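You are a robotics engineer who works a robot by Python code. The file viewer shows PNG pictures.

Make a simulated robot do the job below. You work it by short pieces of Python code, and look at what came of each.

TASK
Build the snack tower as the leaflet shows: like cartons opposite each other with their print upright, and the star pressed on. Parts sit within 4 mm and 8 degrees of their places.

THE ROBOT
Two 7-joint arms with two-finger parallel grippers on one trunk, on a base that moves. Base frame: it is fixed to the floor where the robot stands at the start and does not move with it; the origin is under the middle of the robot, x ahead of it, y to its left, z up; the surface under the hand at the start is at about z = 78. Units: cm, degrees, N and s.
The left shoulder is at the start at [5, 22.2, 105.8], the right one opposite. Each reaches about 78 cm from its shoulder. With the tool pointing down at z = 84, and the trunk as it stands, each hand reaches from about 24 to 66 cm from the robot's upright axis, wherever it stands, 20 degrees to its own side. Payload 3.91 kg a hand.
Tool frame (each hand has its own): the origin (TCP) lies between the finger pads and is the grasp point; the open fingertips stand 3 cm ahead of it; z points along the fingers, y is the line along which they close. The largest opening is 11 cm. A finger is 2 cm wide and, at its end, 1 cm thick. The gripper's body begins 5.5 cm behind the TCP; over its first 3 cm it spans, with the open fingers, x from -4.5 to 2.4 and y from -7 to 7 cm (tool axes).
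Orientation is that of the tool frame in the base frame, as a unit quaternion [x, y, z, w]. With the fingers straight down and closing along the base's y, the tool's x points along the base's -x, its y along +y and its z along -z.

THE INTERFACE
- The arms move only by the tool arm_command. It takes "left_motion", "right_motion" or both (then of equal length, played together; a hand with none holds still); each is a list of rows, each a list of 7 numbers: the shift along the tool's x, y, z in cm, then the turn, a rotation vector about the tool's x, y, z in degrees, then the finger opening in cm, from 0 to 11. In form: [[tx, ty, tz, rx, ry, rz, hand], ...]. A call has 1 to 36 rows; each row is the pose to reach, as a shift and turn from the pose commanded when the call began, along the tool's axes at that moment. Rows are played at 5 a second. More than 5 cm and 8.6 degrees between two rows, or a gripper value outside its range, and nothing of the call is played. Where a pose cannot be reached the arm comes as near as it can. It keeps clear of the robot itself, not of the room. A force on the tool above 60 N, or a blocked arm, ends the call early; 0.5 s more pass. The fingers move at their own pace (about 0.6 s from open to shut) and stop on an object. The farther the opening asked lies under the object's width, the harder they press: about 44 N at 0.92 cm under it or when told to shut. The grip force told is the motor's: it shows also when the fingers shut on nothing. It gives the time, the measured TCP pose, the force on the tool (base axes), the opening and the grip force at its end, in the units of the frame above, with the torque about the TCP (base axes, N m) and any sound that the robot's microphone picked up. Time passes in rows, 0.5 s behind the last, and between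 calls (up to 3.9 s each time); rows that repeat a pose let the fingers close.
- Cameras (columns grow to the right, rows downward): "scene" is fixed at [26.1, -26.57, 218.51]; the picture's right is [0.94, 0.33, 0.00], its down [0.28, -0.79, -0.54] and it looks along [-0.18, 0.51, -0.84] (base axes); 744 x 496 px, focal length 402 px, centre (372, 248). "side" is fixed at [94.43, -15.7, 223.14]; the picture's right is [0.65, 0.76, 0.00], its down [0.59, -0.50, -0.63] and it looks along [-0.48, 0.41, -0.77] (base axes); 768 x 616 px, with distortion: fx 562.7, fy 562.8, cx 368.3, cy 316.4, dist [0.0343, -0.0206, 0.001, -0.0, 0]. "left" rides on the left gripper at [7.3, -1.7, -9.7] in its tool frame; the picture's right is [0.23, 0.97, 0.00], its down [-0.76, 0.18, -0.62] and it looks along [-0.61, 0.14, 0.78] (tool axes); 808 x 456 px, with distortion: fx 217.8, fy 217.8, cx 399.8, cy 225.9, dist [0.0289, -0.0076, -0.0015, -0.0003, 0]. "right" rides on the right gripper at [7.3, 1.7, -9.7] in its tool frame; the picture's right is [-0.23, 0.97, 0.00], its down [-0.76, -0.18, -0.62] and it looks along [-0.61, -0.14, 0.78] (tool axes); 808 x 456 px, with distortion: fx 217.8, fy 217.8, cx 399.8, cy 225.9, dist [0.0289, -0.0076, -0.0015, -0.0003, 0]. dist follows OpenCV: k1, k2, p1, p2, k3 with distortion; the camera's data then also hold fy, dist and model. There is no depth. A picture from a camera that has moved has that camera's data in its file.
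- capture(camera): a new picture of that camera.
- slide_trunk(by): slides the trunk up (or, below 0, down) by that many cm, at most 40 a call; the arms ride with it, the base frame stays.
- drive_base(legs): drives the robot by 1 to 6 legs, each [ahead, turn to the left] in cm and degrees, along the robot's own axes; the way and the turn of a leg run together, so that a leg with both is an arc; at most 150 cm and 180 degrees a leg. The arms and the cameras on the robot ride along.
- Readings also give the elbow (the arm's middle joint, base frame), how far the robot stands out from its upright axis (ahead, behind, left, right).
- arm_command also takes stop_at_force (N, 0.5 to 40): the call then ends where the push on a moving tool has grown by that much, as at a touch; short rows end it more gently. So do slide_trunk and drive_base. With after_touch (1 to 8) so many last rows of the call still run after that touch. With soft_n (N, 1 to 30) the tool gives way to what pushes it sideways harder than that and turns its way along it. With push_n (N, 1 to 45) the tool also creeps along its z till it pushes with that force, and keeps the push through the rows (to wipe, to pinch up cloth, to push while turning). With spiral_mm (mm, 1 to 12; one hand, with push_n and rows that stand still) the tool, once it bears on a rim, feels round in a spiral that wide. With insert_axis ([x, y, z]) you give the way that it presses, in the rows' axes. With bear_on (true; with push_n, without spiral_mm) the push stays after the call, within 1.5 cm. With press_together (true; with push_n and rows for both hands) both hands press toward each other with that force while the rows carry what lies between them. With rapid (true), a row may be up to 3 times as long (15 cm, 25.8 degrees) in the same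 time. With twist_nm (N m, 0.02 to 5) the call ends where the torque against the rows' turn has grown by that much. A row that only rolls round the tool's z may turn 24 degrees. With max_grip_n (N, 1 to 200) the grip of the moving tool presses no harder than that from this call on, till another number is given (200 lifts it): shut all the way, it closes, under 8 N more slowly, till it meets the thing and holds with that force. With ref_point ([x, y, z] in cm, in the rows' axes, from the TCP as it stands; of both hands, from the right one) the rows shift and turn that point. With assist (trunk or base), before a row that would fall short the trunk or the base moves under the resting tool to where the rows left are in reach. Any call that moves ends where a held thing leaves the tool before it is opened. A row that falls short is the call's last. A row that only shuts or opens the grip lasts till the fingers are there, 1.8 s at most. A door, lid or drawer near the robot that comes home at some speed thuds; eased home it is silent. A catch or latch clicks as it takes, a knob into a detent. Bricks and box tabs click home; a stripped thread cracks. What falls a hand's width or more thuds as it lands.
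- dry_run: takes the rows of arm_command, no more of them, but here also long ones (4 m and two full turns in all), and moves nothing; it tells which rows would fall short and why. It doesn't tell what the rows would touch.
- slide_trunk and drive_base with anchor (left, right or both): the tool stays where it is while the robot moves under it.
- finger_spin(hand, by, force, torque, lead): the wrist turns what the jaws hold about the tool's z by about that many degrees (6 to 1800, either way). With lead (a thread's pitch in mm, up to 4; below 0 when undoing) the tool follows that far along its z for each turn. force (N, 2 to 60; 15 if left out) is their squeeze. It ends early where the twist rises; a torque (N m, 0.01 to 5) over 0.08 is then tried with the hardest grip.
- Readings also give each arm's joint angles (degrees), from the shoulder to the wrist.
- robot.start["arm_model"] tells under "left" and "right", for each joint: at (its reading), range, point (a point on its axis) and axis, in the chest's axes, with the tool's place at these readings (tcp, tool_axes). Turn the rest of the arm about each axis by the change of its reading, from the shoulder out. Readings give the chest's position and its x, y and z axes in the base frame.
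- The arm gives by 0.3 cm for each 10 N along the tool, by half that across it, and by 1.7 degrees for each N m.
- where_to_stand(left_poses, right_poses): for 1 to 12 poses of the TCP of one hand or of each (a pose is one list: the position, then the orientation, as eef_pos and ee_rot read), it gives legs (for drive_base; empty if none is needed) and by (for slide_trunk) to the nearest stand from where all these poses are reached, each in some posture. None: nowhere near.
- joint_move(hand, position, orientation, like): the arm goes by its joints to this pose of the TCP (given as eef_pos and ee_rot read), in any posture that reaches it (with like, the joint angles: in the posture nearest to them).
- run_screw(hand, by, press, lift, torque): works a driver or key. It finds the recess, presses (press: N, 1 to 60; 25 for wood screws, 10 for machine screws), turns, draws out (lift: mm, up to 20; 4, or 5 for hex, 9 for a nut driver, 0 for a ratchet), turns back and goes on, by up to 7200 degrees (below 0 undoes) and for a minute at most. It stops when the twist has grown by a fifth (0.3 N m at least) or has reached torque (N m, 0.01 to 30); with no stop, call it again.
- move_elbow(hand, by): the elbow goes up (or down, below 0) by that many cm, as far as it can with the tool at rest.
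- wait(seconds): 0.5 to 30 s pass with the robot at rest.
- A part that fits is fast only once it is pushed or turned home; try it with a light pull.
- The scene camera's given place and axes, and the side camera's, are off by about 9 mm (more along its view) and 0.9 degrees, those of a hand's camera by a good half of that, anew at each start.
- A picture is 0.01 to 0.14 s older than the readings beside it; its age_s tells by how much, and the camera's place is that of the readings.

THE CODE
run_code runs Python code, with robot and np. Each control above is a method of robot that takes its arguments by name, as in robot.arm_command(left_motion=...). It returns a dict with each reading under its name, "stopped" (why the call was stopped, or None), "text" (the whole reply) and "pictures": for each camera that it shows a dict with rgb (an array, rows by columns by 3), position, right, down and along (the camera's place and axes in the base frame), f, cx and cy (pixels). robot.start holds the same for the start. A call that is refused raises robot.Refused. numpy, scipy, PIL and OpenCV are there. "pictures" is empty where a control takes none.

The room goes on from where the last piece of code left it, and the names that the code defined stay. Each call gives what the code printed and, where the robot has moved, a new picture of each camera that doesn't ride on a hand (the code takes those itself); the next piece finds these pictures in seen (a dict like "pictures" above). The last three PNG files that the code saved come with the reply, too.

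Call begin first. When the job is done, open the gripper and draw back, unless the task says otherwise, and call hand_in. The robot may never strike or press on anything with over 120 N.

Request:
begin()

```text
The code runs in /workdir/runs/start0.
time: 0.0
left_eef_pos: [34.57, 42.0, 110.12]
left_ee_rot: [0.0, 1.0, 0.0, 0.0]
left_ft_force: [0.3, 1.1, -0.7]
left_wrist_torque: [0.02, 0.01, -0.04]
left_width: 10.99
left_gripper_force: 0.1
left_joint angles: [-1.6, 120.4, 20.6, 94.8, 122.9, -103.5, 14.9]
left_elbow: [7.42, 47.69, 121.41]
right_eef_pos: [48.68, 0.55, 100.89]
right_ee_rot: [0.0, 1.0, 0.0, 0.0]
right_ft_force: [0.5, -0.5, -0.4]
right_wrist_torque: [0.02, 0.02, -0.01]
right_width: 11.0
right_gripper_force: 0.1
right_joint angles: [102.2, 5.9, -80.4, 66.4, -82.9, 104.7, -117.5]
right_elbow: [34.04, -23.22, 112.81]
trunk travel left (down, up): [-30.0, 18.2]
robot x, y, heading: [0.01, -0.13, -0.1]
stands out: [53.2, 29.3, 54.3, 29.9]
chest position: [0.08, 0.02, 105.77]
chest axes: [[1.0, 0.0, 0.0], [0.0, 1.0, 0.0], [0.0, 0.0, 1.0]]
at 0 s; pictures: scene, side
```

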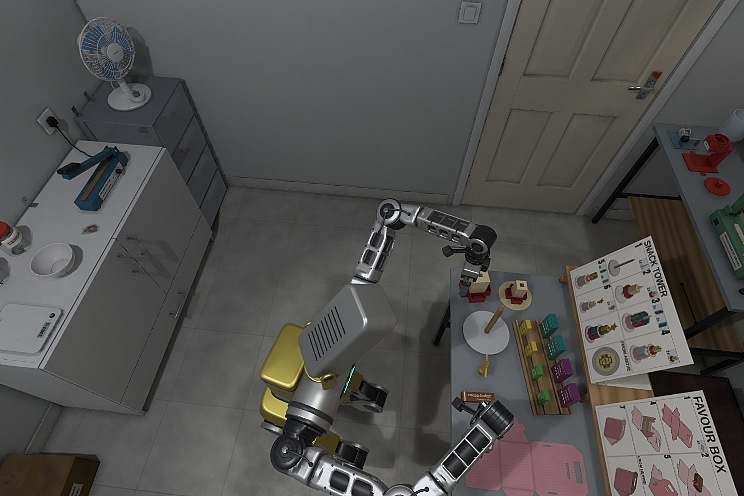

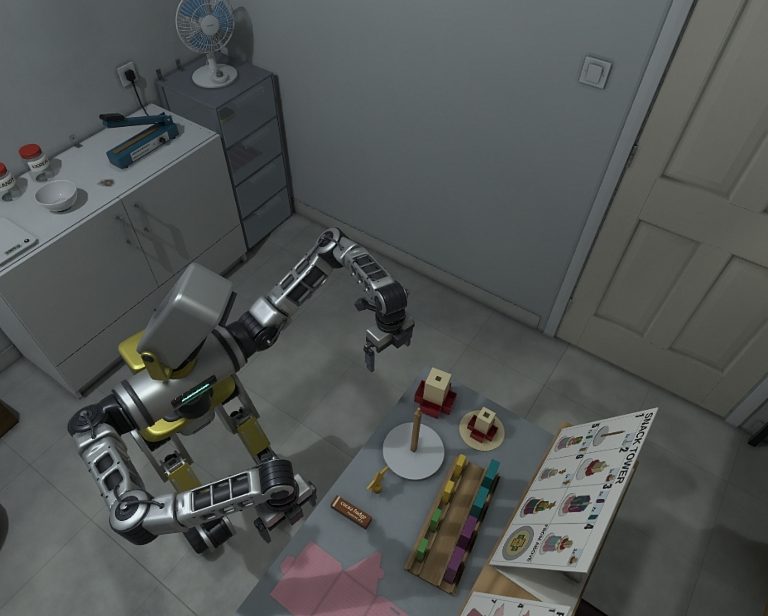

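```python
from PIL import Image
import cv2, json
print({k:(v if k not in('pictures','arm_model','text') else '...') for k,v in robot.start.items()})
print(robot.start['arm_model'])
def save(img,name,scale=1):
    im=Image.fromarray(np.asarray(img).astype(np.uint8))
    if scale!=1: im=im.resize((int(im.width*scale),int(im.height*scale)),Image.LANCZOS)
    im.save(name)
r=robot.capture(camera='left'); print(r.keys()); L=r['pictures']['left']; print({k:v for k,v in L.items() if k!='rgb'})
save(L['rgb'],'l.png',1.5)
r=robot.capture(camera='right'); R_=r['pictures']['right']
save(R_['rgb'],'r.png',1.5)
S=robot.start['pictures']['side']
print({k:v for k,v in S.items() if k!='rgb'})
save(S['rgb'][350:616,320:680],'s.png',4)
```

```text
{'stopped': None, 'text': '...', 'time': 0.0, 'left_eef_pos': [34.57, 42.0, 110.12], 'left_ee_rot': [0.0, 1.0, 0.0, 0.0], 'left_ft_force': [0.3, 1.1, -0.7], 'left_wrist_torque': [0.02, 0.01, -0.04], 'left_width': 10.99, 'left_gripper_force': 0.1, 'left_joint angles': [-1.6, 120.4, 20.6, 94.8, 122.9, -103.5, 14.9], 'left_elbow': [7.42, 47.69, 121.41], 'right_eef_pos': [48.68, 0.55, 100.89], 'right_ee_rot': [0.0, 1.0, 0.0, 0.0], 'right_ft_force': [0.5, -0.5, -0.4], 'right_wrist_torque': [0.02, 0.02, -0.01], 'right_width': 11.0, 'right_gripper_force': 0.1, 'right_joint angles': [102.2, 5.9, -80.4, 66.4, -82.9, 104.7, -117.5], 'right_elbow': [34.04, -23.22, 112.81], 'trunk travel left (down, up)': [-30.0, 18.2], 'robot x, y, heading': [0.01, -0.13, -0.1], 'stands out': [53.2, 29.3, 54.3, 29.9], 'chest position': [0.08, 0.02, 105.77], 'chest axes': [[1.0, 0.0, 0.0], [0.0, 1.0, 0.0], [0.0, 0.0, 1.0]], 'pictures': '...', 'arm_model': '...'}
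{'left': {'at': [-1.64, 120.43, 20.58, 94.81, 122.85, -103.46, 14.89], 'range': [[-66.0, 170.0], [-23.0, 147.0], [-147.0, 147.0], [2.0, 144.0], [-164.0, 164.0], [-115.0, 115.0], [-172.0, 172.0]], 'point': [[5.0, 15.78, 0.0], [5.0, 22.22, 0.0], [5.13, 29.92, 4.52], [7.32, 47.53, 15.62], [16.17, 46.92, 18.82], [34.58, 42.02, 23.38], [34.58, 42.03, 17.88]], 'axis': [[0.0, -1.0, 0.0], [0.9996, 0.0, -0.0286], [-0.0145, -0.8623, -0.5062], [0.3283, 0.4741, -0.817], [-0.9399, 0.2498, -0.2328], [-0.2568, -0.9665, -0.0001], [-0.0001, -0.0001, 1.0]], 'slides': [False, False, False, False, False, False, False], 'tcp': [34.58, 42.03, 4.38], 'tool_axes': [[-1.0, -0.0001, -0.0001], [-0.0001, 1.0, 0.0001], [0.0001, 0.0001, -1.0]]}, 'right': {'at': [102.19, 5.87, -80.38, 66.44, -82.94, 104.67, -117.48], 'range': [[-66.0, 170.0], [-23.0, 147.0], [-147.0, 147.0], [2.0, 144.0], [-164.0, 164.0], [-115.0, 115.0], [-172.0, 172.0]], 'point': [[5.0, -15.78, 0.0], [5.0, -22.22, 0.0], [13.68, -23.14, 1.88], [34.06, -23.3, 6.62], [39.91, -16.37, 9.19], [48.66, 0.44, 14.15], [48.66, 0.44, 8.65]], 'axis': [[0.0, -1.0, 0.0], [0.2112, 0.0, -0.9774], [0.9723, -0.1022, 0.2101], [-0.225, -0.1662, 0.9601], [0.4466, 0.8582, 0.2532], [-0.8871, 0.4616, 0.0], [0.0, -0.0001, -1.0]], 'slides': [False, False, False, False, False, False, False], 'tcp': [48.65, 0.44, -4.85], 'tool_axes': [[-1.0, 0.0002, 0.0], [0.0002, 1.0, -0.0001], [0.0, -0.0001, -1.0]]}}
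dict_keys(['stopped', 'text', 'taken', 'pictures'])
{'position': array([ 27.32,  40.39, 119.92]), 'right': array([-2.269e-01,  9.739e-01, -4.000e-04]), 'down': array([0.7618, 0.1778, 0.6229]), 'along': array([ 0.6068,  0.1411, -0.7823]), 'f': 217.8, 'cx': 399.8, 'cy': 225.9, 'fy': 217.8, 'dist': array([ 0.0289, -0.0076, -0.0015, -0.0003,  0.    ]), 'model': 'radial', 'age_s': 0.033}
{'position': array([ 94.43, -15.7 , 223.14]), 'right': array([0.6501, 0.7598, 0.    ]), 'down': array([ 0.5874, -0.5027, -0.6342]), 'along': array([-0.4819,  0.4124, -0.7731]), 'f': 562.7, 'cx': 368.3, 'cy': 316.4, 'fy': 562.8, 'dist': array([ 0.0343, -0.0206,  0.001 , -0.    ,  0.    ]), 'model': 'radial', 'age_s': 0.041}
at 0 s; pictures: l.png, r.png, s.png
```

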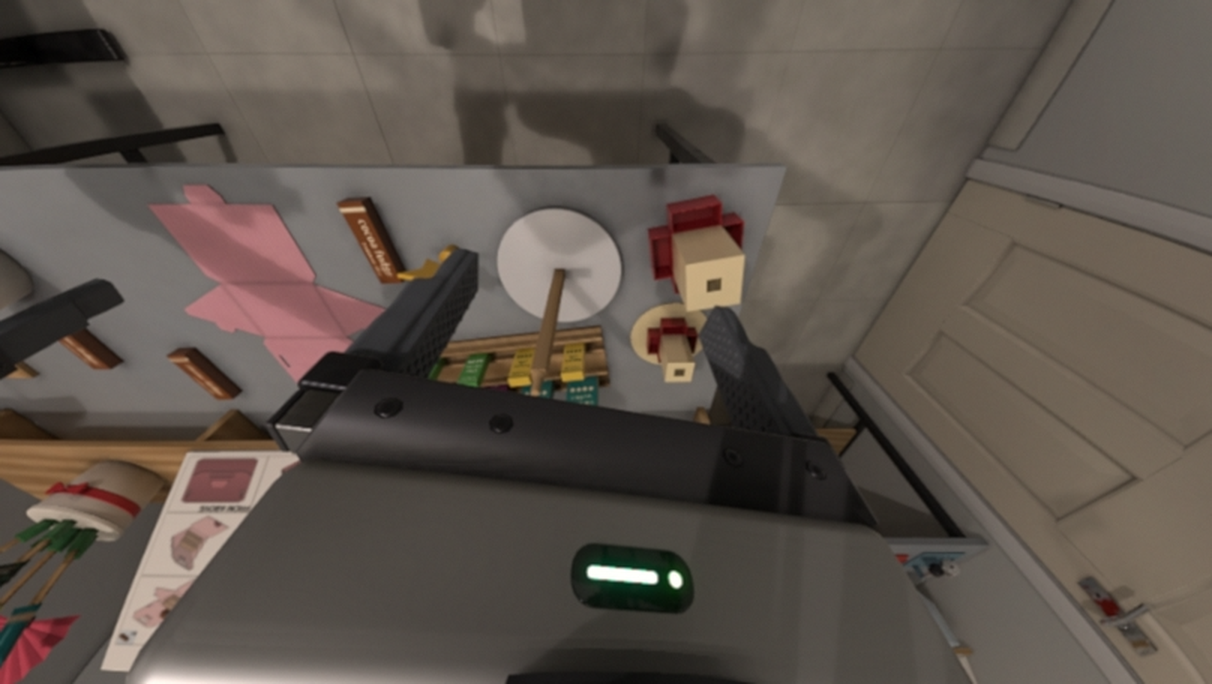

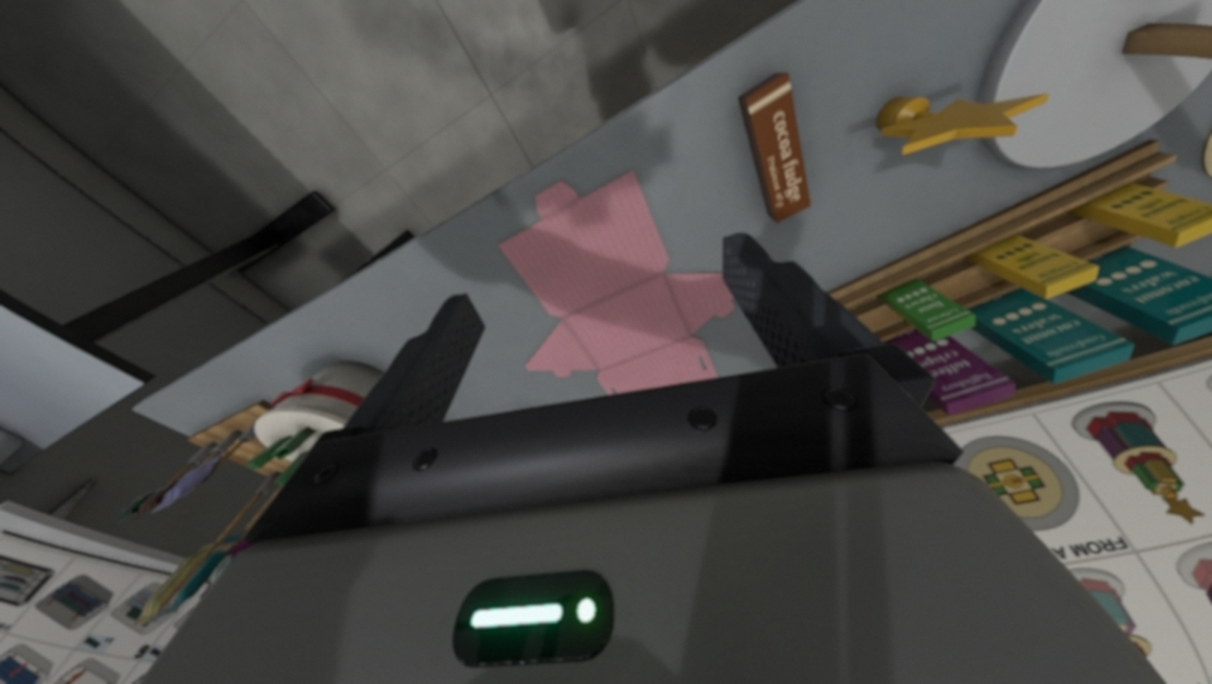

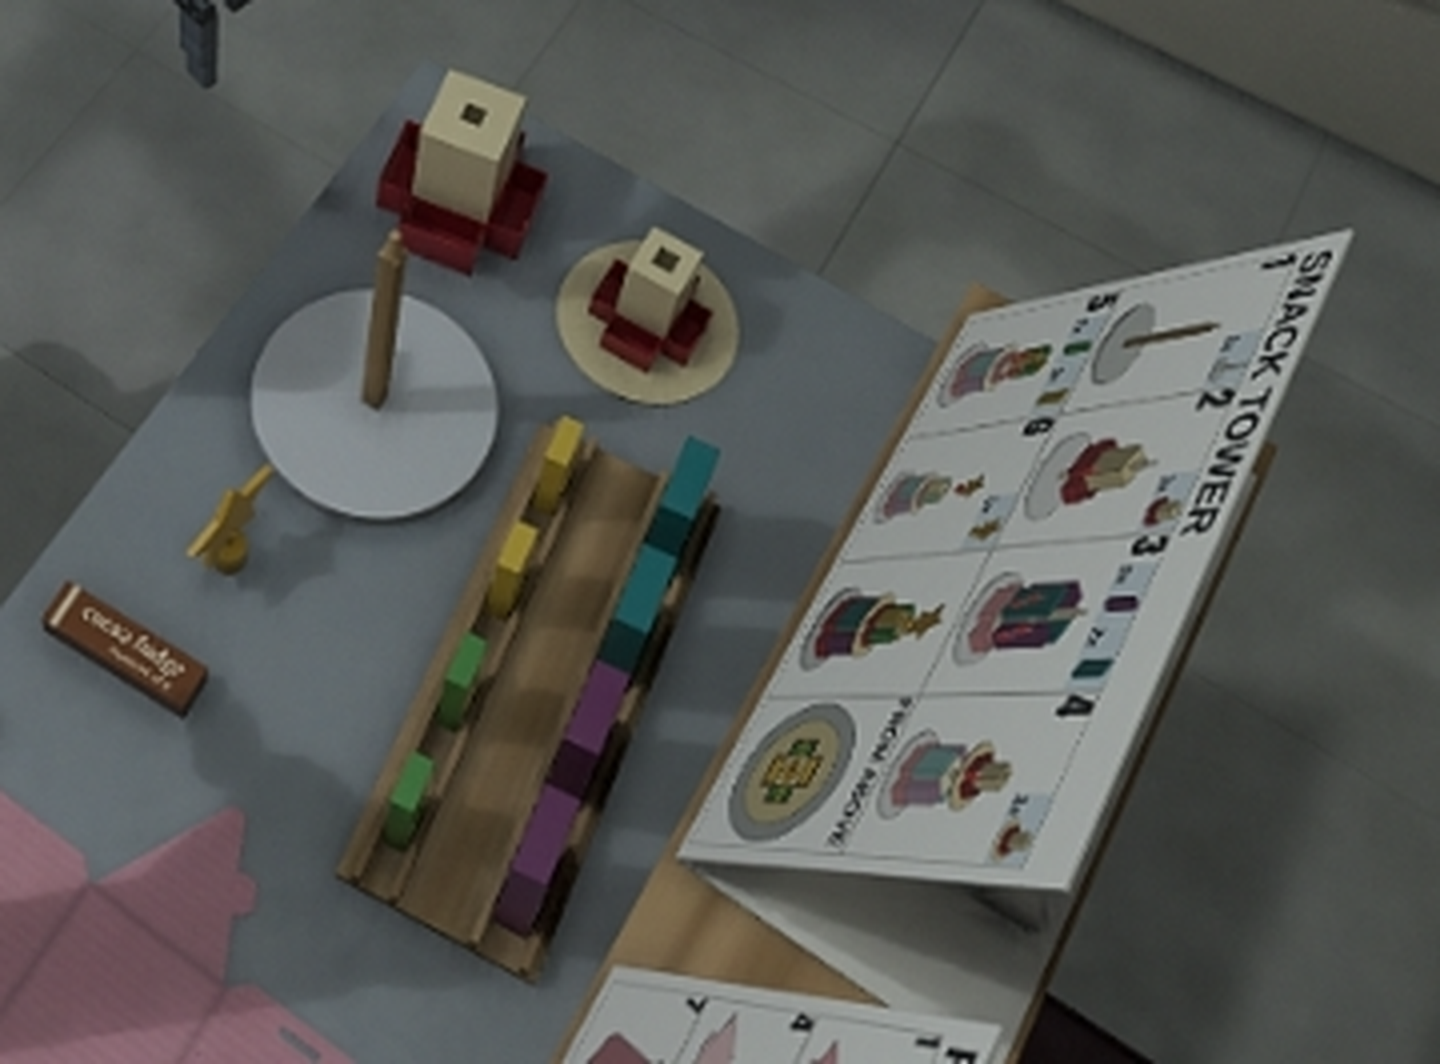

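```python
from scipy.spatial.transform import Rotation as Rot
np.set_printoptions(precision=2,suppress=True,linewidth=160)
def Kd(P):
    K=np.array([[P['f'],0,P['cx']],[0,P.get('fy',P['f']),P['cy']],[0,0,1.]])
    d=np.array(P.get('dist',np.zeros(5)),float) if P.get('dist',None) is not None else np.zeros(5)
    return K,d
def camR(P):
    M=np.array([P['right'],P['down'],P['along']],float).T
    U,_,Vt=np.linalg.svd(M); return U@Vt
def ray(P,u,v):
    K,d=Kd(P)
    p=cv2.undistortPointsIter(np.array([[[u,v]]],float),K,d,None,None,(3,50,1e-10))[0,0]
    w=camR(P)@np.array([p[0],p[1],1.]); return np.array(P['position'],float),w/np.linalg.norm(w)
def atz(P,u,v,z):
    o,w=ray(P,u,v); return o+w*(z-o[2])/w[2]
def proj(P,X):
    K,d=Kd(P); X=np.atleast_2d(np.array(X,float))
    Xc=(X-P['position'])@camR(P)
    p,_=cv2.projectPoints(Xc,np.zeros(3),np.zeros(3),K,d); return p[:,0]
def tri(obs):
    A=np.zeros((3,3));b=np.zeros(3);rs=[]
    for P,u,v in obs:
        o,w=ray(P,u,v);M=np.eye(3)-np.outer(w,w);A+=M;b+=M@o;rs.append((o,M))
    X=np.linalg.solve(A,b);return X,[float(np.linalg.norm(M@(X-o))) for o,M in rs]
def s4(x,y): return (320+(x+.5)/4-.5,350+(y+.5)/4-.5)
def l15(x,y): return ((x+.5)/1.5-.5,(y+.5)/1.5-.5)
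for n,p in dict(base=(375,403),t1=(465,200),t2=(648,320),star=(228,555),rackNL=(338,878),rackNR=(535,982),rackFL=(545,425),rackFR=(718,500),leafbl=(965,318),leafbr=(680,858),corner=(428,60)).items():
    print(n,atz(S,*s4(*p),78))
print('t1top',tri([(S,*s4(474,114)),(L,*l15(714,285))]))
print('t2top',tri([(S,*s4(666,259)),(L,*l15(680,372))]))
print('postbot',tri([(S,*s4(375,403)),(L,*l15(560,272)),(R_,*l15(1130,42))]))
print('posttop',tri([(S,*s4(396,235)),(L,*l15(536,392))]))
C=robot.start['pictures']['scene']
print('leaf TL',tri([(S,*s4(1353,230)),(C,651,236)]))
print('leaf TR',tri([(S,*s4(1070,890)),(C,693,362)]))
print('leaf BL',tri([(S,*s4(965,318)),(C,570,271)]))
print('leaf BR',tri([(S,*s4(680,858)),(C,591,382)]))
save(C['rgb'][220:440,440:720],'c.png',5)
```

```text
base [48.78 39.88 78.  ]
t1 [41.31 56.18 78.  ]
t2 [56.77 59.13 78.  ]
star [50.34 24.94 78.  ]
rackNL [69.83 16.79 78.  ]
rackNR [81.56 21.72 78.  ]
rackFL [57.59 47.7  78.  ]
rackFR [68.91 52.64 78.  ]
leafbl [71.26 76.44 78.  ]
leafbr [82.49 33.44 78.  ]
corner [30.53 62.89 78.  ]
t1top (array([41.07, 55.78, 89.7 ]), [0.014281031377357907, 0.014281031377361102])
t2top (array([56.64, 59.06, 86.38]), [0.1357708886785373, 0.13577088867851927])
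postbot (array([48.72, 39.75, 78.69]), [0.28361510004569496, 0.2488471857988594, 0.474419508877292])
posttop (array([ 48.75,  39.79, 101.04]), [0.030393421988478813, 0.030393421988469813])
leaf TL (array([ 87.35,  75.77, 110.13]), [1.2252046068768254, 1.225204606876849])
leaf TR (array([ 98.02,  35.3 , 108.71]), [0.7248378261939423, 0.72483782619396])
leaf BL (array([72.35, 71.89, 83.62]), [0.8372373154883324, 0.8372373154883558])
leaf BR (array([82.94, 31.37, 82.1 ]), [0.6502820528339425, 0.6502820528339474])
at 0 s; pictures: c.png
```

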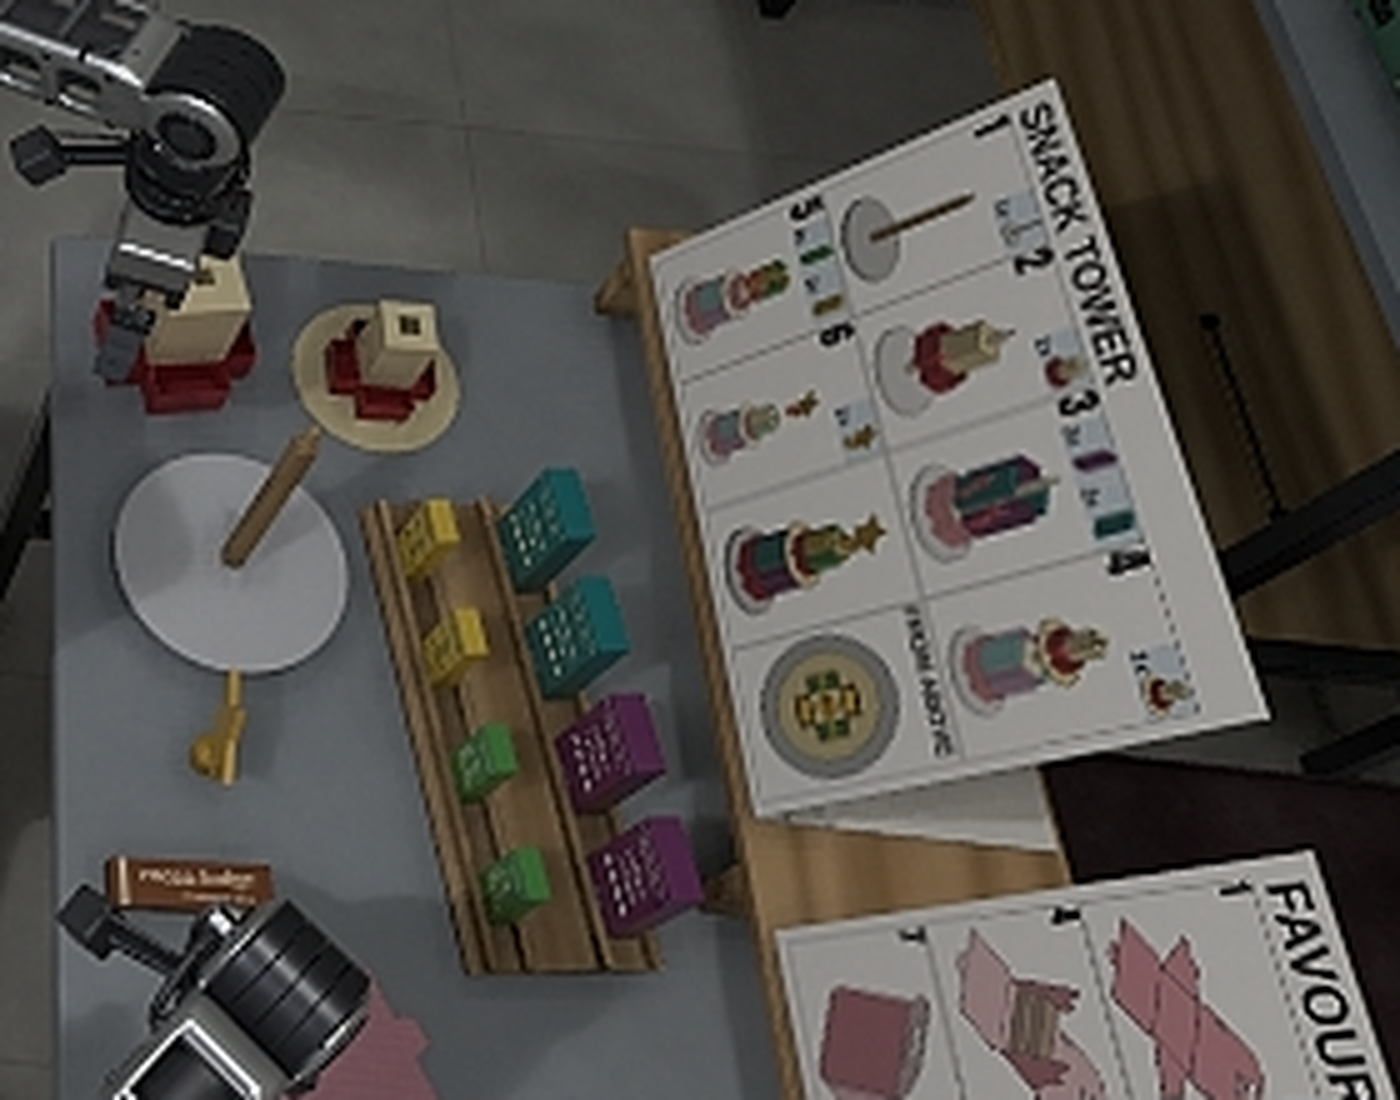

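```python
def c5(x,y): return (440+(x+.5)/5-.5,220+(y+.5)/5-.5)
print('edge',atz(C,*c5(53,240),78),atz(C,*c5(60,1090),78),atz(S,236,613,78),atz(S,*s4(428,60),78))
print('edge L',atz(L,*l15(785,167),78),atz(L,*l15(300,165),78),atz(L,*l15(0,167),78))
print('leg',atz(C,436,343,0),atz(L,*l15(660,128),0),atz(L,*l15(218,128),0))
last={'r':robot.start}
def upd(r):
    if 'left_eef_pos' in r: last['r']=r
    return r
def pose(h):
    r=last['r']; return np.array(r[h+'_eef_pos'],float),Rot.from_quat(r[h+'_ee_rot'])
def width(h): return last['r'][h+'_width']
grip={'left':11.0,'right':11.0}
def Rdown(yaw=0,tilt=0,roll=0):
    # yaw about base z; tilt>0 swings the fingers toward the yaw heading
    return Rot.from_euler('z',yaw,degrees=True)*Rot.from_euler('y',-tilt,degrees=True)*Rot.from_euler('x',roll,degrees=True)*Rot.from_quat([0,1,0,0])
def rows_to(h,wps,step=3.0,astep=7.0,g=None,frm=None):
    p0,R0=frm if frm is not None else pose(h); rows=[]; pp,Rp=p0,R0
    if g is None: g=grip[h]
    for p,Rr in wps:
        p=np.array(p,float); Rr=Rp if Rr is None else Rr
        rv=(Rp.inv()*Rr).as_rotvec()
        n=max(1,int(np.ceil(max(np.linalg.norm(p-pp)/step,np.degrees(np.linalg.norm(rv))/astep))))
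        for i in range(1,n+1):
            t=i/n; q=pp+(p-pp)*t; Q=Rp*Rot.from_rotvec(rv*t)
            rows.append([float(x) for x in list(R0.inv().apply(q-p0))+list((R0.inv()*Q).as_rotvec(degrees=True))+[g]])
        pp,Rp=p,Rr
    return rows
def brief(r,h):
    p,Q=pose(h)
    print(h,'t',r['time'],'pos',p,'z',Q.apply([0,0,1]),'x',Q.apply([1,0,0]),'F',r[h+'_ft_force'],'T',r[h+'_wrist_torque'],'w',r[h+'_width'],'gf',r[h+'_gripper_force'],'stop',r['stopped'])
    ex=[l for l in r['text'].split('\n') if not l.startswith(('time','left_','right_','trunk travel','robot x','stands out','chest'))]
    if ex: print('   ',ex)
def dry(h,wps):
    r=robot.dry_run(**{h+'_motion':rows_to(h,wps,step=8,astep=15)[:36]}); print(r['text']); return r
print(robot.where_to_stand(left_poses=[[41,56,88,0,1,0,0],[48.7,39.8,112,0,1,0,0],[77,24,88,0,1,0,0],[66,50,88,0,1,0,0]])['text'])
```

```text
edge [28.63 60.38 78.  ] [43.78 -0.55 78.  ] [ 51.44 -19.2   78.  ] [30.53 62.89 78.  ]
edge L [30.57 62.86 78.  ] [43.06  9.14 78.  ] [ 51.1  -25.05  78.  ]
leg [34.03 58.31  0.  ] [35.47 61.2   0.  ] [ 67.06 -69.72   0.  ]
legs: [[22.5, 0.0], [0.0, -15.0]]
by: 0.0
at 0 s; pictures: scene, side
```

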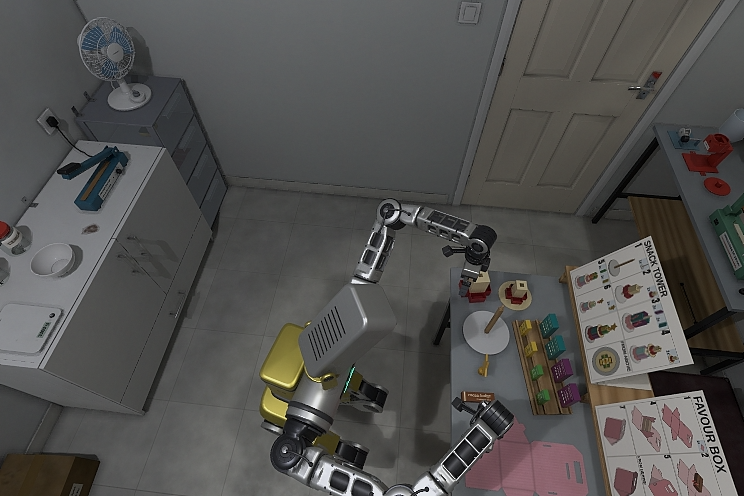

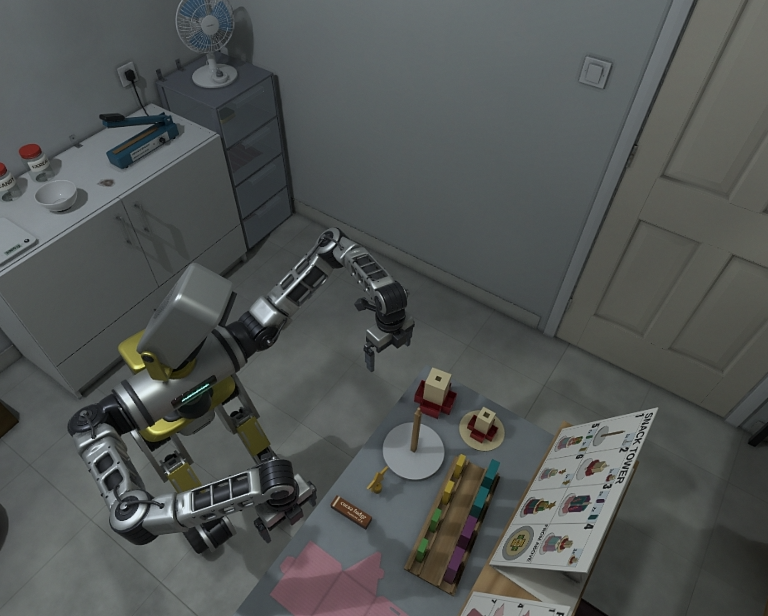

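```python
def go(h,wps,step=3.0,astep=7.0,g=None,quiet=False,**kw):
    if g is not None: grip[h]=g
    rows=rows_to(h,wps,step,astep)
    assert len(rows)<=36,len(rows)
    r=upd(robot.arm_command(**{h+'_motion':rows},**kw))
    if not quiet: brief(r,h)
    return r
dry('right',[([48.7,0.5,112],Rdown()),([36,-22,114],Rdown())])
r=go('right',[([48.7,0.5,112],Rdown()),([36,-22,114],Rdown())])
print(r['text'])
r=go('left',[([35,32,114],Rdown())])
print(r['stands out'])
```

```text
every row is in reach
right t 3.1 pos [ 35.8  -22.14 114.17] z [ 0.  0. -1.] x [-1. -0. -0.] F [0.1, -0.5, -0.4] T [0.0, -0.01, 0.04] w 11.0 gf 0.1 stop None
    ["right joints allow a turn about the tool's z of: [200.0, -50.0]"]
time: 3.1
left_eef_pos: [34.58, 42.01, 110.11]
left_ee_rot: [0.0, 1.0, 0.0, 0.0]
left_ft_force: [-0.9, 0.1, -0.8]
left_wrist_torque: [-0.02, 0.0, -0.03]
left_width: 10.99
left_gripper_force: 0.1
left_joint angles: [-1.6, 120.4, 20.6, 94.8, 122.9, -103.5, 14.9]
left_elbow: [7.42, 47.69, 121.41]
right_eef_pos: [35.8, -22.14, 114.17]
right_ee_rot: [-0.001, 1.0, 0.001, 0.001]
right_ft_force: [0.1, -0.5, -0.4]
right_wrist_torque: [0.0, -0.01, 0.04]
right_width: 11.0
right_gripper_force: 0.1
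right_joint angles: [141.3, 47.5, -103.2, 98.5, -51.8, 109.4, -126.3]
right_elbow: [18.99, -42.92, 122.5]
right joints allow a turn about the tool's z of: [200.0, -50.0]
trunk travel left (down, up): [-30.0, 18.2]
robot x, y, heading: [0.01, -0.13, -0.1]
stands out: [40.7, 29.3, 54.3, 49.6]
chest position: [0.09, 0.03, 105.78]
chest axes: [[1.0, 0.0, -0.0001], [0.0, 1.0, -0.0002], [0.0001, 0.0002, 1.0]]
left t 4.5 pos [ 34.86  32.05 113.87] z [ 0.  0. -1.] x [-1.  0.  0.] F [0.2, -0.1, -0.5] T [-0.02, 0.0, -0.01] w 10.99 gf 0.1 stop None
    ["left joints allow a turn about the tool's z of: [210.0, -150.0]"]
[40.7, 29.3, 50.6, 49.5]
at 4 s; pictures: scene, side
```

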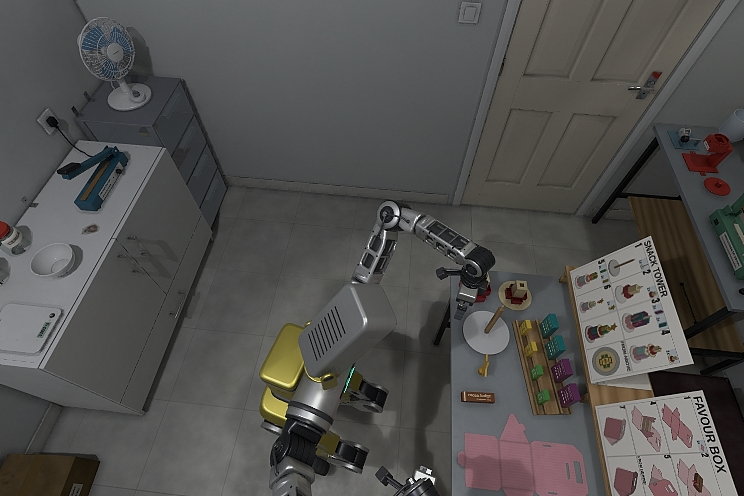

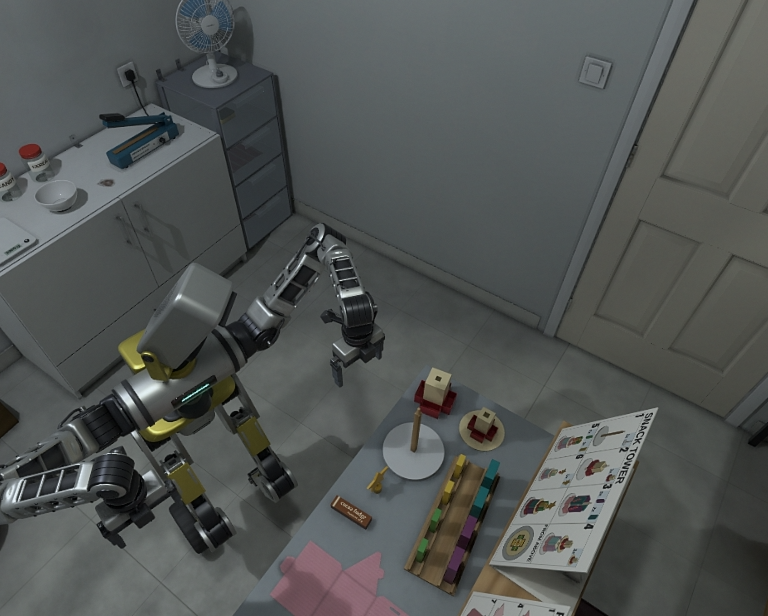

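```python
r=upd(robot.drive_base(legs=[[0,62.4],[22.7,0],[0,-48.4]]))
print(r['text'])
```

```text
time: 11.3
left_eef_pos: [35.94, 59.98, 113.89]
left_ee_rot: [-0.125, 0.992, 0.0, 0.0]
left_ft_force: [0.1, 1.1, 0.4]
left_wrist_torque: [0.0, 0.0, -0.01]
left_width: 10.99
left_gripper_force: 0.0
left_joint angles: [-6.4, 133.3, 29.9, 97.8, 136.2, -99.8, 26.3]
left_elbow: [8.33, 64.33, 126.49]
right_eef_pos: [50.3, 7.77, 114.11]
right_ee_rot: [-0.124, 0.992, 0.0, 0.001]
right_ft_force: [-0.5, 0.3, -0.2]
right_wrist_torque: [0.0, -0.03, 0.03]
right_width: 11.0
right_gripper_force: 0.1
right_joint angles: [141.2, 47.4, -103.1, 98.4, -51.8, 109.5, -126.2]
right_elbow: [38.79, -16.27, 122.24]
trunk travel left (down, up): [-30.0, 18.2]
robot x, y, heading: [9.57, 20.77, 14.3]
stands out: [40.7, 29.3, 50.6, 49.6]
chest position: [9.99, 20.17, 105.8]
chest axes: [[0.9688, 0.248, 0.0], [-0.248, 0.9688, -0.0001], [0.0, 0.0001, 1.0]]
at 11 s; pictures: scene, side
```

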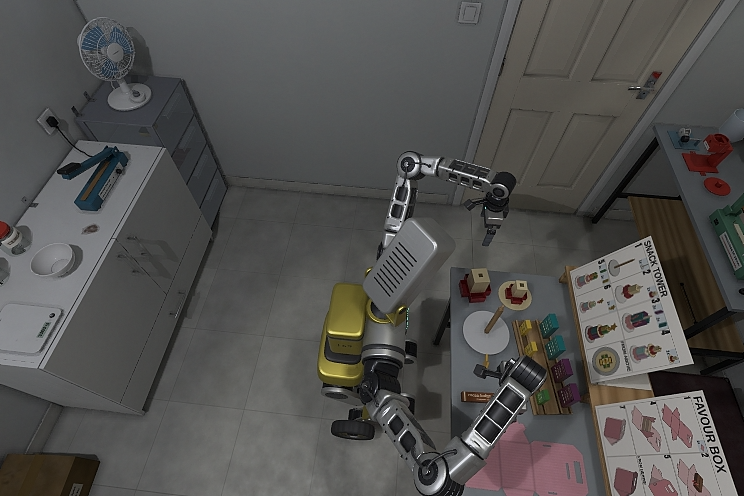

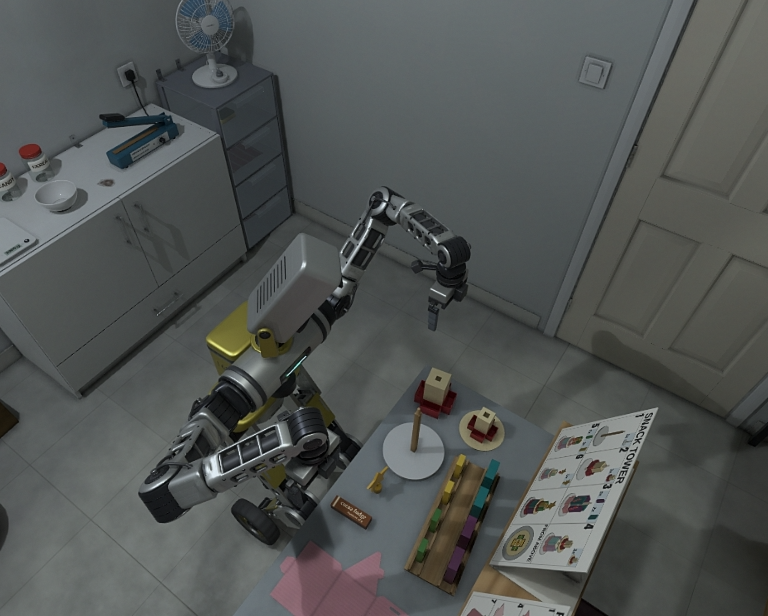

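```python
H=14.0
nU=np.array([np.cos(np.radians(H)),np.sin(np.radians(H)),0]); nV=np.array([-nU[1],nU[0],0]); nZ=np.array([0,0,1.])
def T(u,v,z): return u*nU+v*nV+z*nZ
def uv(p): p=np.array(p); return np.array([p@nU,p@nV,p[2]])
shots={}
def snap(h,name,scale=1.5,rot=False,crop=None):
    P=robot.capture(camera=h)['pictures'][h]; P['tcp']=pose(h) if h in('left','right') else None; P['h']=h; shots[name]=P
    im=P['rgb']
    if crop: im=im[crop[1]:crop[3],crop[0]:crop[2]]
    if rot: im=im[::-1,::-1]
    if scale: save(im,name+'.png',scale)
    return P
wp=[(T(66,38,113),Rdown(H,30)),(T(82,32,106),Rdown(H,48))]
dry('left',wp)
r=go('left',wp)
P=snap('left','leaf1',2.5,rot=True,crop=(100,0,700,300))
```

```text
left hand would fall short: row 5, 6 (row 5: joint 1, 2 at its end (1 is at the shoulder); short by 1.2 cm and 1.0 degrees; another posture of the arm reaches the last pose; with assist the robot looks for a place from which the rows are in reach)
left t 14.2 pos [ 64.59  51.79 109.21] z [ 0.63  0.16 -0.76] x [-0.74 -0.19 -0.65] F [0.0, -0.3, 0.3] T [0.01, 0.02, 0.01] w 10.99 gf 0.1 stop None
    ['left hand out of reach, approached as far as the arm can: row 12 (row 12: joint 1, 2 at its end (1 is at the shoulder); short by 2.5 cm and 2.0 degrees)', "left joints allow a turn about the tool's z of: [220.0, -120.0]"]
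at 14 s; pictures: scene, side, leaf1.png
```

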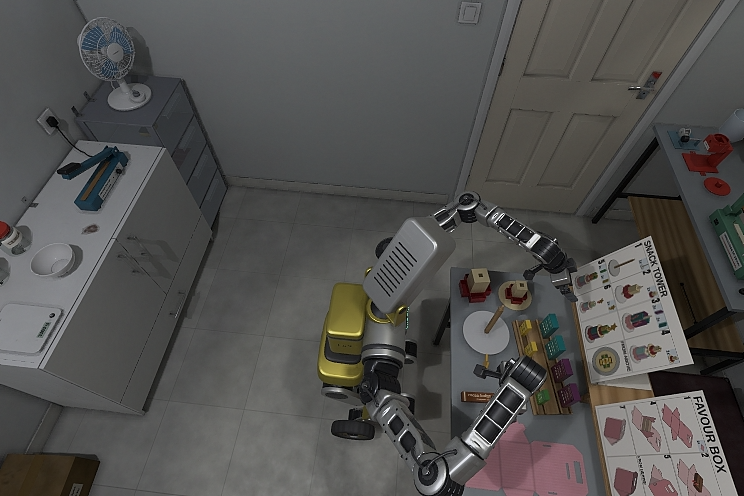

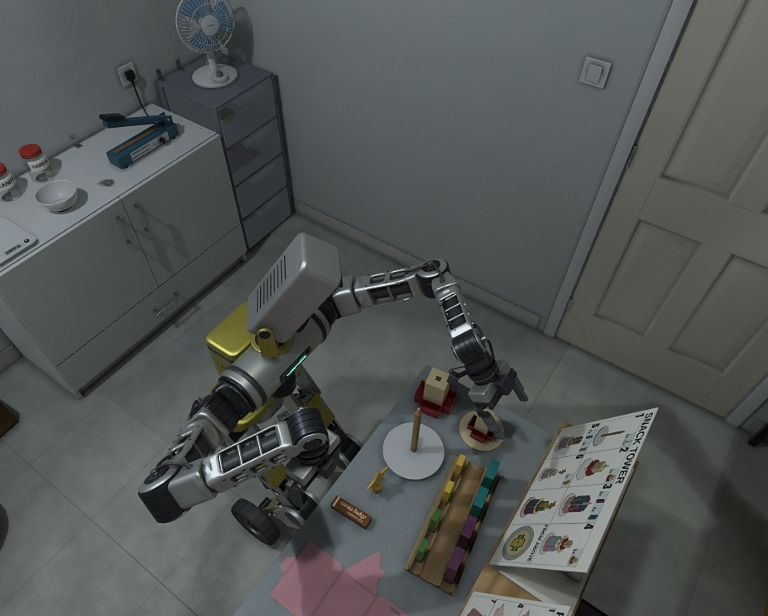

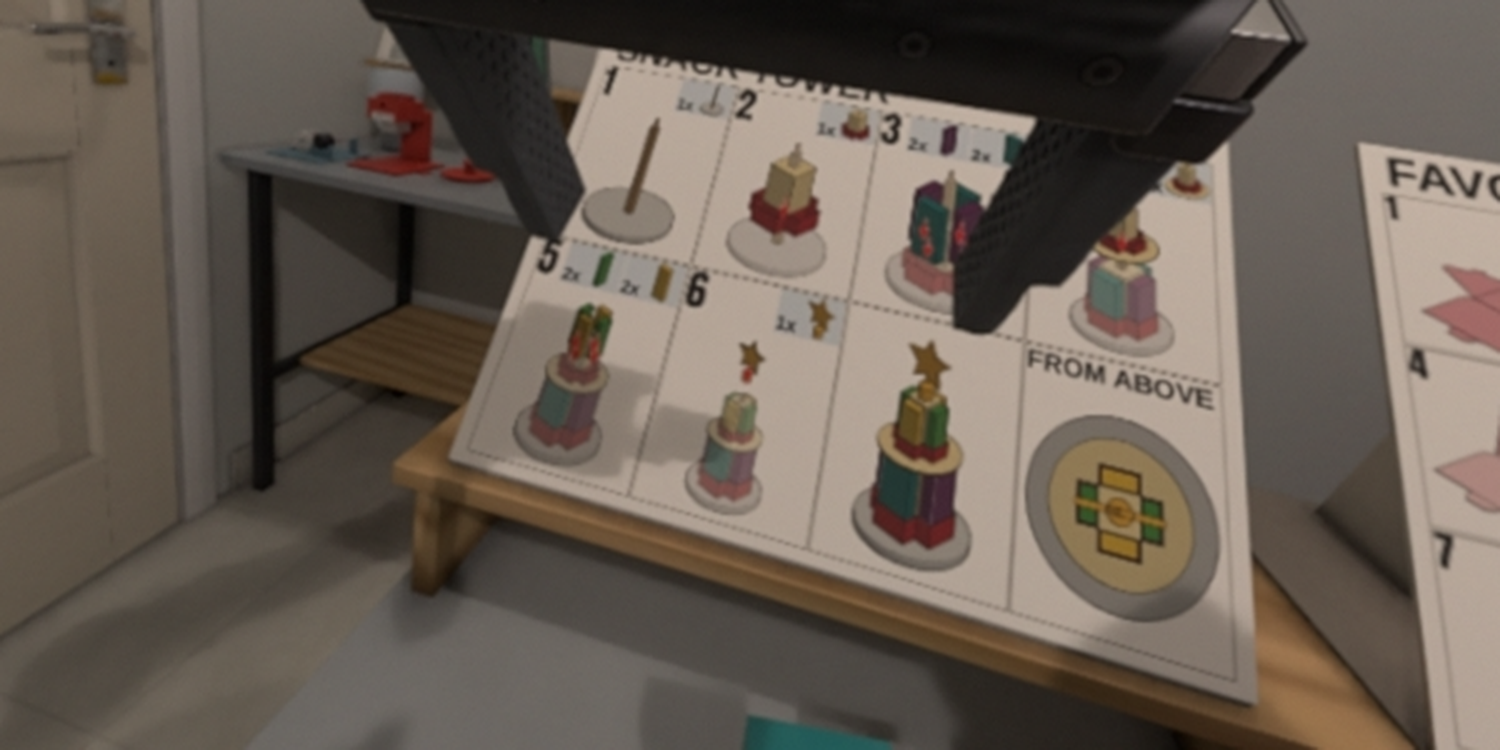

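```python
from scipy.optimize import least_squares
AM=robot.start['arm_model']
def rotm(a,t):
    K=np.array([[0,-a[2],a[1]],[a[2],0,-a[0]],[-a[1],a[0],0]]); return np.eye(3)+np.sin(t)*K+(1-np.cos(t))*K@K
MD={h:dict(at=np.array(AM[h]['at']),rng=np.array(AM[h]['range']),pt=np.array(AM[h]['point']),ax=np.array([np.array(a)/np.linalg.norm(a) for a in AM[h]['axis']]),tcp=np.array(AM[h]['tcp']),R=Rot.from_matrix(np.array(AM[h]['tool_axes']).T).as_matrix()) for h in AM}
def chest():
    r=last['r']; return np.array(r['chest position']),Rot.from_matrix(np.array(r['chest axes']).T).as_matrix()
def fk(h,q,ch=None):
    m=MD[h]; cp,cR=ch if ch is not None else chest()
    Rm=cR.copy(); t=cp.copy(); pts=[]
    for i in range(7):
        pts.append(Rm@m['pt'][i]+t)
        Ri=rotm(m['ax'][i],np.radians(q[i]-m['at'][i]))
        t=t+Rm@(m['pt'][i]-Ri@m['pt'][i]); Rm=Rm@Ri
    return Rm@m['tcp']+t,Rm@m['R'],np.array(pts)
def jq(h): return np.array(last['r'][h+'_joint angles'],float)
def margin(h,q):
    g=MD[h]['rng']; return np.minimum(q-g[:,0],g[:,1]-q)
def ik(h,p,Q,q0,ch=None,w=0.02):
    g=MD[h]['rng']; Qm=Q.as_matrix(); ch=ch if ch is not None else chest()
    def f(q):
        a,b,_=fk(h,q,ch)
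        mg=np.minimum(q-g[:,0],g[:,1]-q)
        return np.r_[a-p,Rot.from_matrix(Qm.T@b).as_rotvec()*30,w*0.1*np.maximum(0,35-mg),0.0003*(q-q0)]
    s=least_squares(f,np.clip(q0,g[:,0]+.1,g[:,1]-.1),bounds=(g[:,0],g[:,1]),max_nfev=60)
    return s.x,np.linalg.norm(s.fun[:6])
rng=np.random.default_rng(0)
def iks(h,p,Q,ch=None,n=10,show=True):
    g=MD[h]['rng']; out=[]
    for i in range(n):
        q0=jq(h) if i==0 else g[:,0]+(g[:,1]-g[:,0])*rng.uniform(.1,.9,7)
        q,e=ik(h,p,Q,q0,ch)
        if e<0.15 and not any(np.abs(q-o).max()<25 for o in out): out.append(q)
    out.sort(key=lambda q:-margin(h,q).min())
    if show:
        for q in out: print('  q',q.round(0),'marg',margin(h,q).min().round(0),'elbow',uv(fk(h,q,ch)[2][3]).round(0))
    return out
print(jq('left'),fk('left',jq('left'))[0],pose('left')[0],fk('right',jq('right'))[0],pose('right')[0])
import time;t0=time.time()
iks('left',T(86,28,104),Rdown(H,48));print(time.time()-t0)
print('down');iks('left',T(60,30,106),Rdown(H,0))
print('right');iks('right',T(60,10,106),Rdown(H,0))
```

```text
[-66.4 146.7  88.   81.1  77.7 -76.8  49.4] [ 64.59  51.71 109.16] [ 64.59  51.79 109.21] [ 50.39   7.78 114.06] [ 50.31   7.75 114.09]
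  q [  99.   12.  -83.   50. -120.   65. -138.] marg 34.0 elbow [ 49.  44. 110.]
  q [ 111.   10. -112.   50.   85.  -53.   47.] marg 33.0 elbow [ 47.  43. 116.]
2.103572368621826
down
  q [ 119.   29.  -95.   85.  114. -101.   57.] marg 14.0 elbow [ 43.  53. 119.]
right
  q [ 132.   18. -116.   82.  -49.   88. -126.] marg 27.0 elbow [ 42. -12. 125.]
  q [ 132.   19. -114.   82.  130.  -89.   54.] marg 26.0 elbow [ 42. -13. 124.]
at 14 s; pictures: none, as the robot has not moved
```

```python
def jm(h,p,Q,like=None):
    kw=dict(hand=h,position=[float(x) for x in p],orientation=[float(x) for x in Q.as_quat()])
    if like is not None: kw['like']=[float(x) for x in like]
    r=upd(robot.joint_move(**kw)); brief(r,h); print('   q',jq(h)); return r
r=go('left',[(T(62,42,116),Rdown(H,35))]);print(jq('left'))
qs=iks('left',T(64,42,116),Rdown(H,35))
```

```text
left t 15.8 pos [ 50.18  55.53 115.8 ] z [ 0.55  0.14 -0.82] x [-0.8  -0.2  -0.57] F [0.8, -0.4, 0.6] T [-0.04, 0.01, -0.01] w 10.99 gf 0.1 stop None
    ["left joints allow a turn about the tool's z of: [220.0, -120.0]"]
[-43.4 128.7  79.7  99.8  97.2 -87.5  47.3]
  q [130.  50. -94.  95.  94. -90.  45.] marg 25.0 elbow [ 35.  61. 119.]
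  q [-37. 132.  68.  95. 102. -81.  44.] marg 15.0 elbow [ 33.  60. 123.]
at 16 s; pictures: scene, side
```

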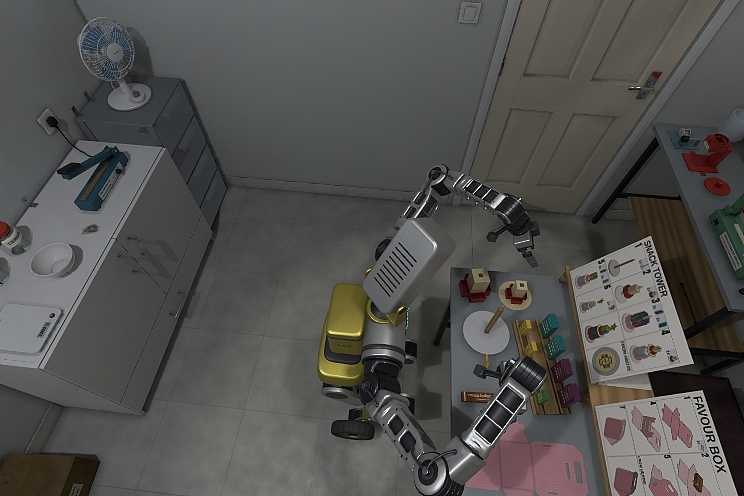

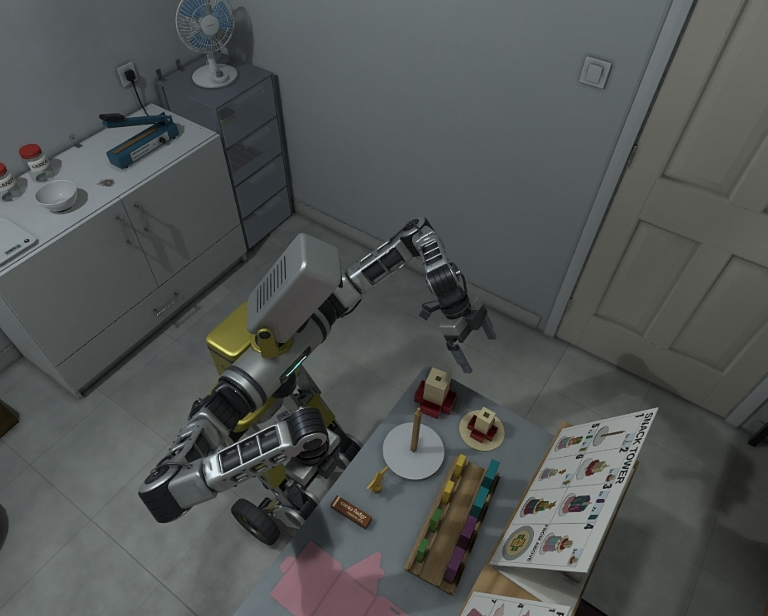

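```python
r=jm('left',T(64,42,116),Rdown(H,35),like=qs[0])
wp=[(T(76,33,110),Rdown(H,45)),(T(86,29,102),Rdown(H,45))]
dry('left',wp)
```

```text
Traceback (most recent call last):
  File "code9", line 2, in <module>
    r=jm('left',T(64,42,116),Rdown(H,35),like=qs[0])
  File "code8", line 5, in jm
    r=upd(robot.joint_move(**kw)); brief(r,h); print('   q',jq(h)); return r
          ~~~~~~~~~~~~~~~~^^^^^^
Refused: it found no way there; nothing moved
at 16 s; pictures: scene, side
```

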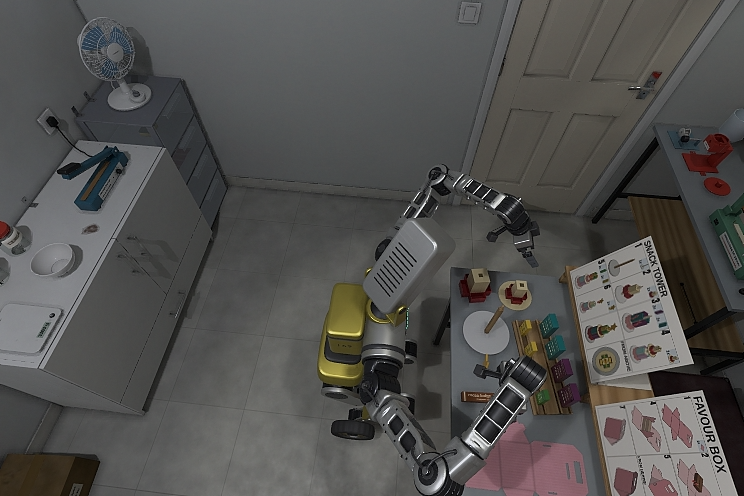

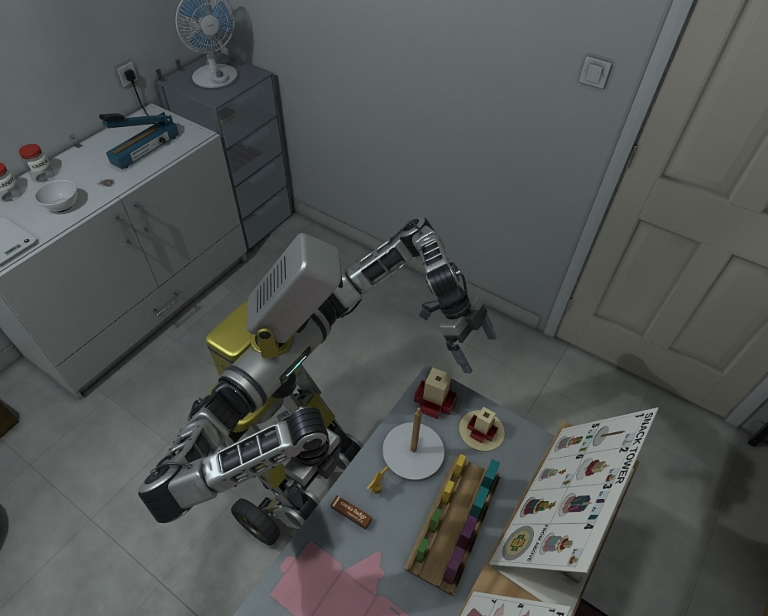

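```python
def jpath(h,qa,qb,n=6):
    for t in np.linspace(0,1,n):
        q=qa+(qb-qa)*t; p,Rm,pts=fk(h,q); print(' ',q.round(0),'tcp',uv(p).round(0),'z',uv(Rm[:,2]).round(2),'elb',uv(pts[3]).round(0))
qa=jq('left'); jpath('left',qa,qs[0])
qm=np.array([45,90,-5,97,95,-88,46.]); print(); jpath('left',qa,qm,4); jpath('left',qm,qs[0],4)
```

```text
[-43. 129.  80. 100.  97. -88.  47.] tcp [ 62.  42. 116.] z [ 0.57 -0.   -0.82] elb [ 33.  62. 120.]
  [ -9. 113.  45.  99.  96. -88.  47.] tcp [ 57.  59. 118.] z [ 0.6   0.16 -0.78] elb [ 23.  66. 118.]
  [ 26.  97.  10.  98.  96. -88.  46.] tcp [ 54.  67. 112.] z [ 0.6   0.02 -0.8 ] elb [ 19.  69. 110.]
  [ 61.  81. -25.  97.  95. -89.  46.] tcp [ 59.  61. 107.] z [ 0.58 -0.22 -0.78] elb [ 25.  69. 105.]
  [ 96.  66. -59.  96.  94. -89.  46.] tcp [ 64.  49. 110.] z [ 0.52 -0.28 -0.81] elb [ 33.  66. 108.]
  [130.  50. -94.  95.  94. -90.  45.] tcp [ 64.  42. 116.] z [ 0.57 -0.   -0.82] elb [ 35.  61. 119.]

  [-43. 129.  80. 100.  97. -88.  47.] tcp [ 62.  42. 116.] z [ 0.57 -0.   -0.82] elb [ 33.  62. 120.]
  [-14. 116.  51.  99.  96. -88.  47.] tcp [ 58.  57. 119.] z [ 0.62  0.16 -0.76] elb [ 24.  66. 119.]
  [ 16. 103.  23.  98.  96. -88.  46.] tcp [ 54.  66. 116.] z [ 0.64  0.1  -0.76] elb [ 19.  68. 113.]
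  [ 45.  90.  -5.  97.  95. -88.  46.] tcp [ 55.  66. 111.] z [ 0.66 -0.09 -0.75] elb [ 21.  69. 107.]
  [ 45.  90.  -5.  97.  95. -88.  46.] tcp [ 55.  66. 111.] z [ 0.66 -0.09 -0.75] elb [ 21.  69. 107.]
  [ 73.  77. -35.  96.  95. -89.  46.] tcp [ 61.  58. 109.] z [ 0.6  -0.27 -0.75] elb [ 27.  68. 105.]
  [102.  63. -64.  96.  94. -89.  45.] tcp [ 64.  48. 111.] z [ 0.54 -0.26 -0.8 ] elb [ 34.  65. 110.]
  [130.  50. -94.  95.  94. -90.  45.] tcp [ 64.  42. 116.] z [ 0.57 -0.   -0.82] elb [ 35.  61. 119.]
at 16 s; pictures: none, as the robot has not moved
```

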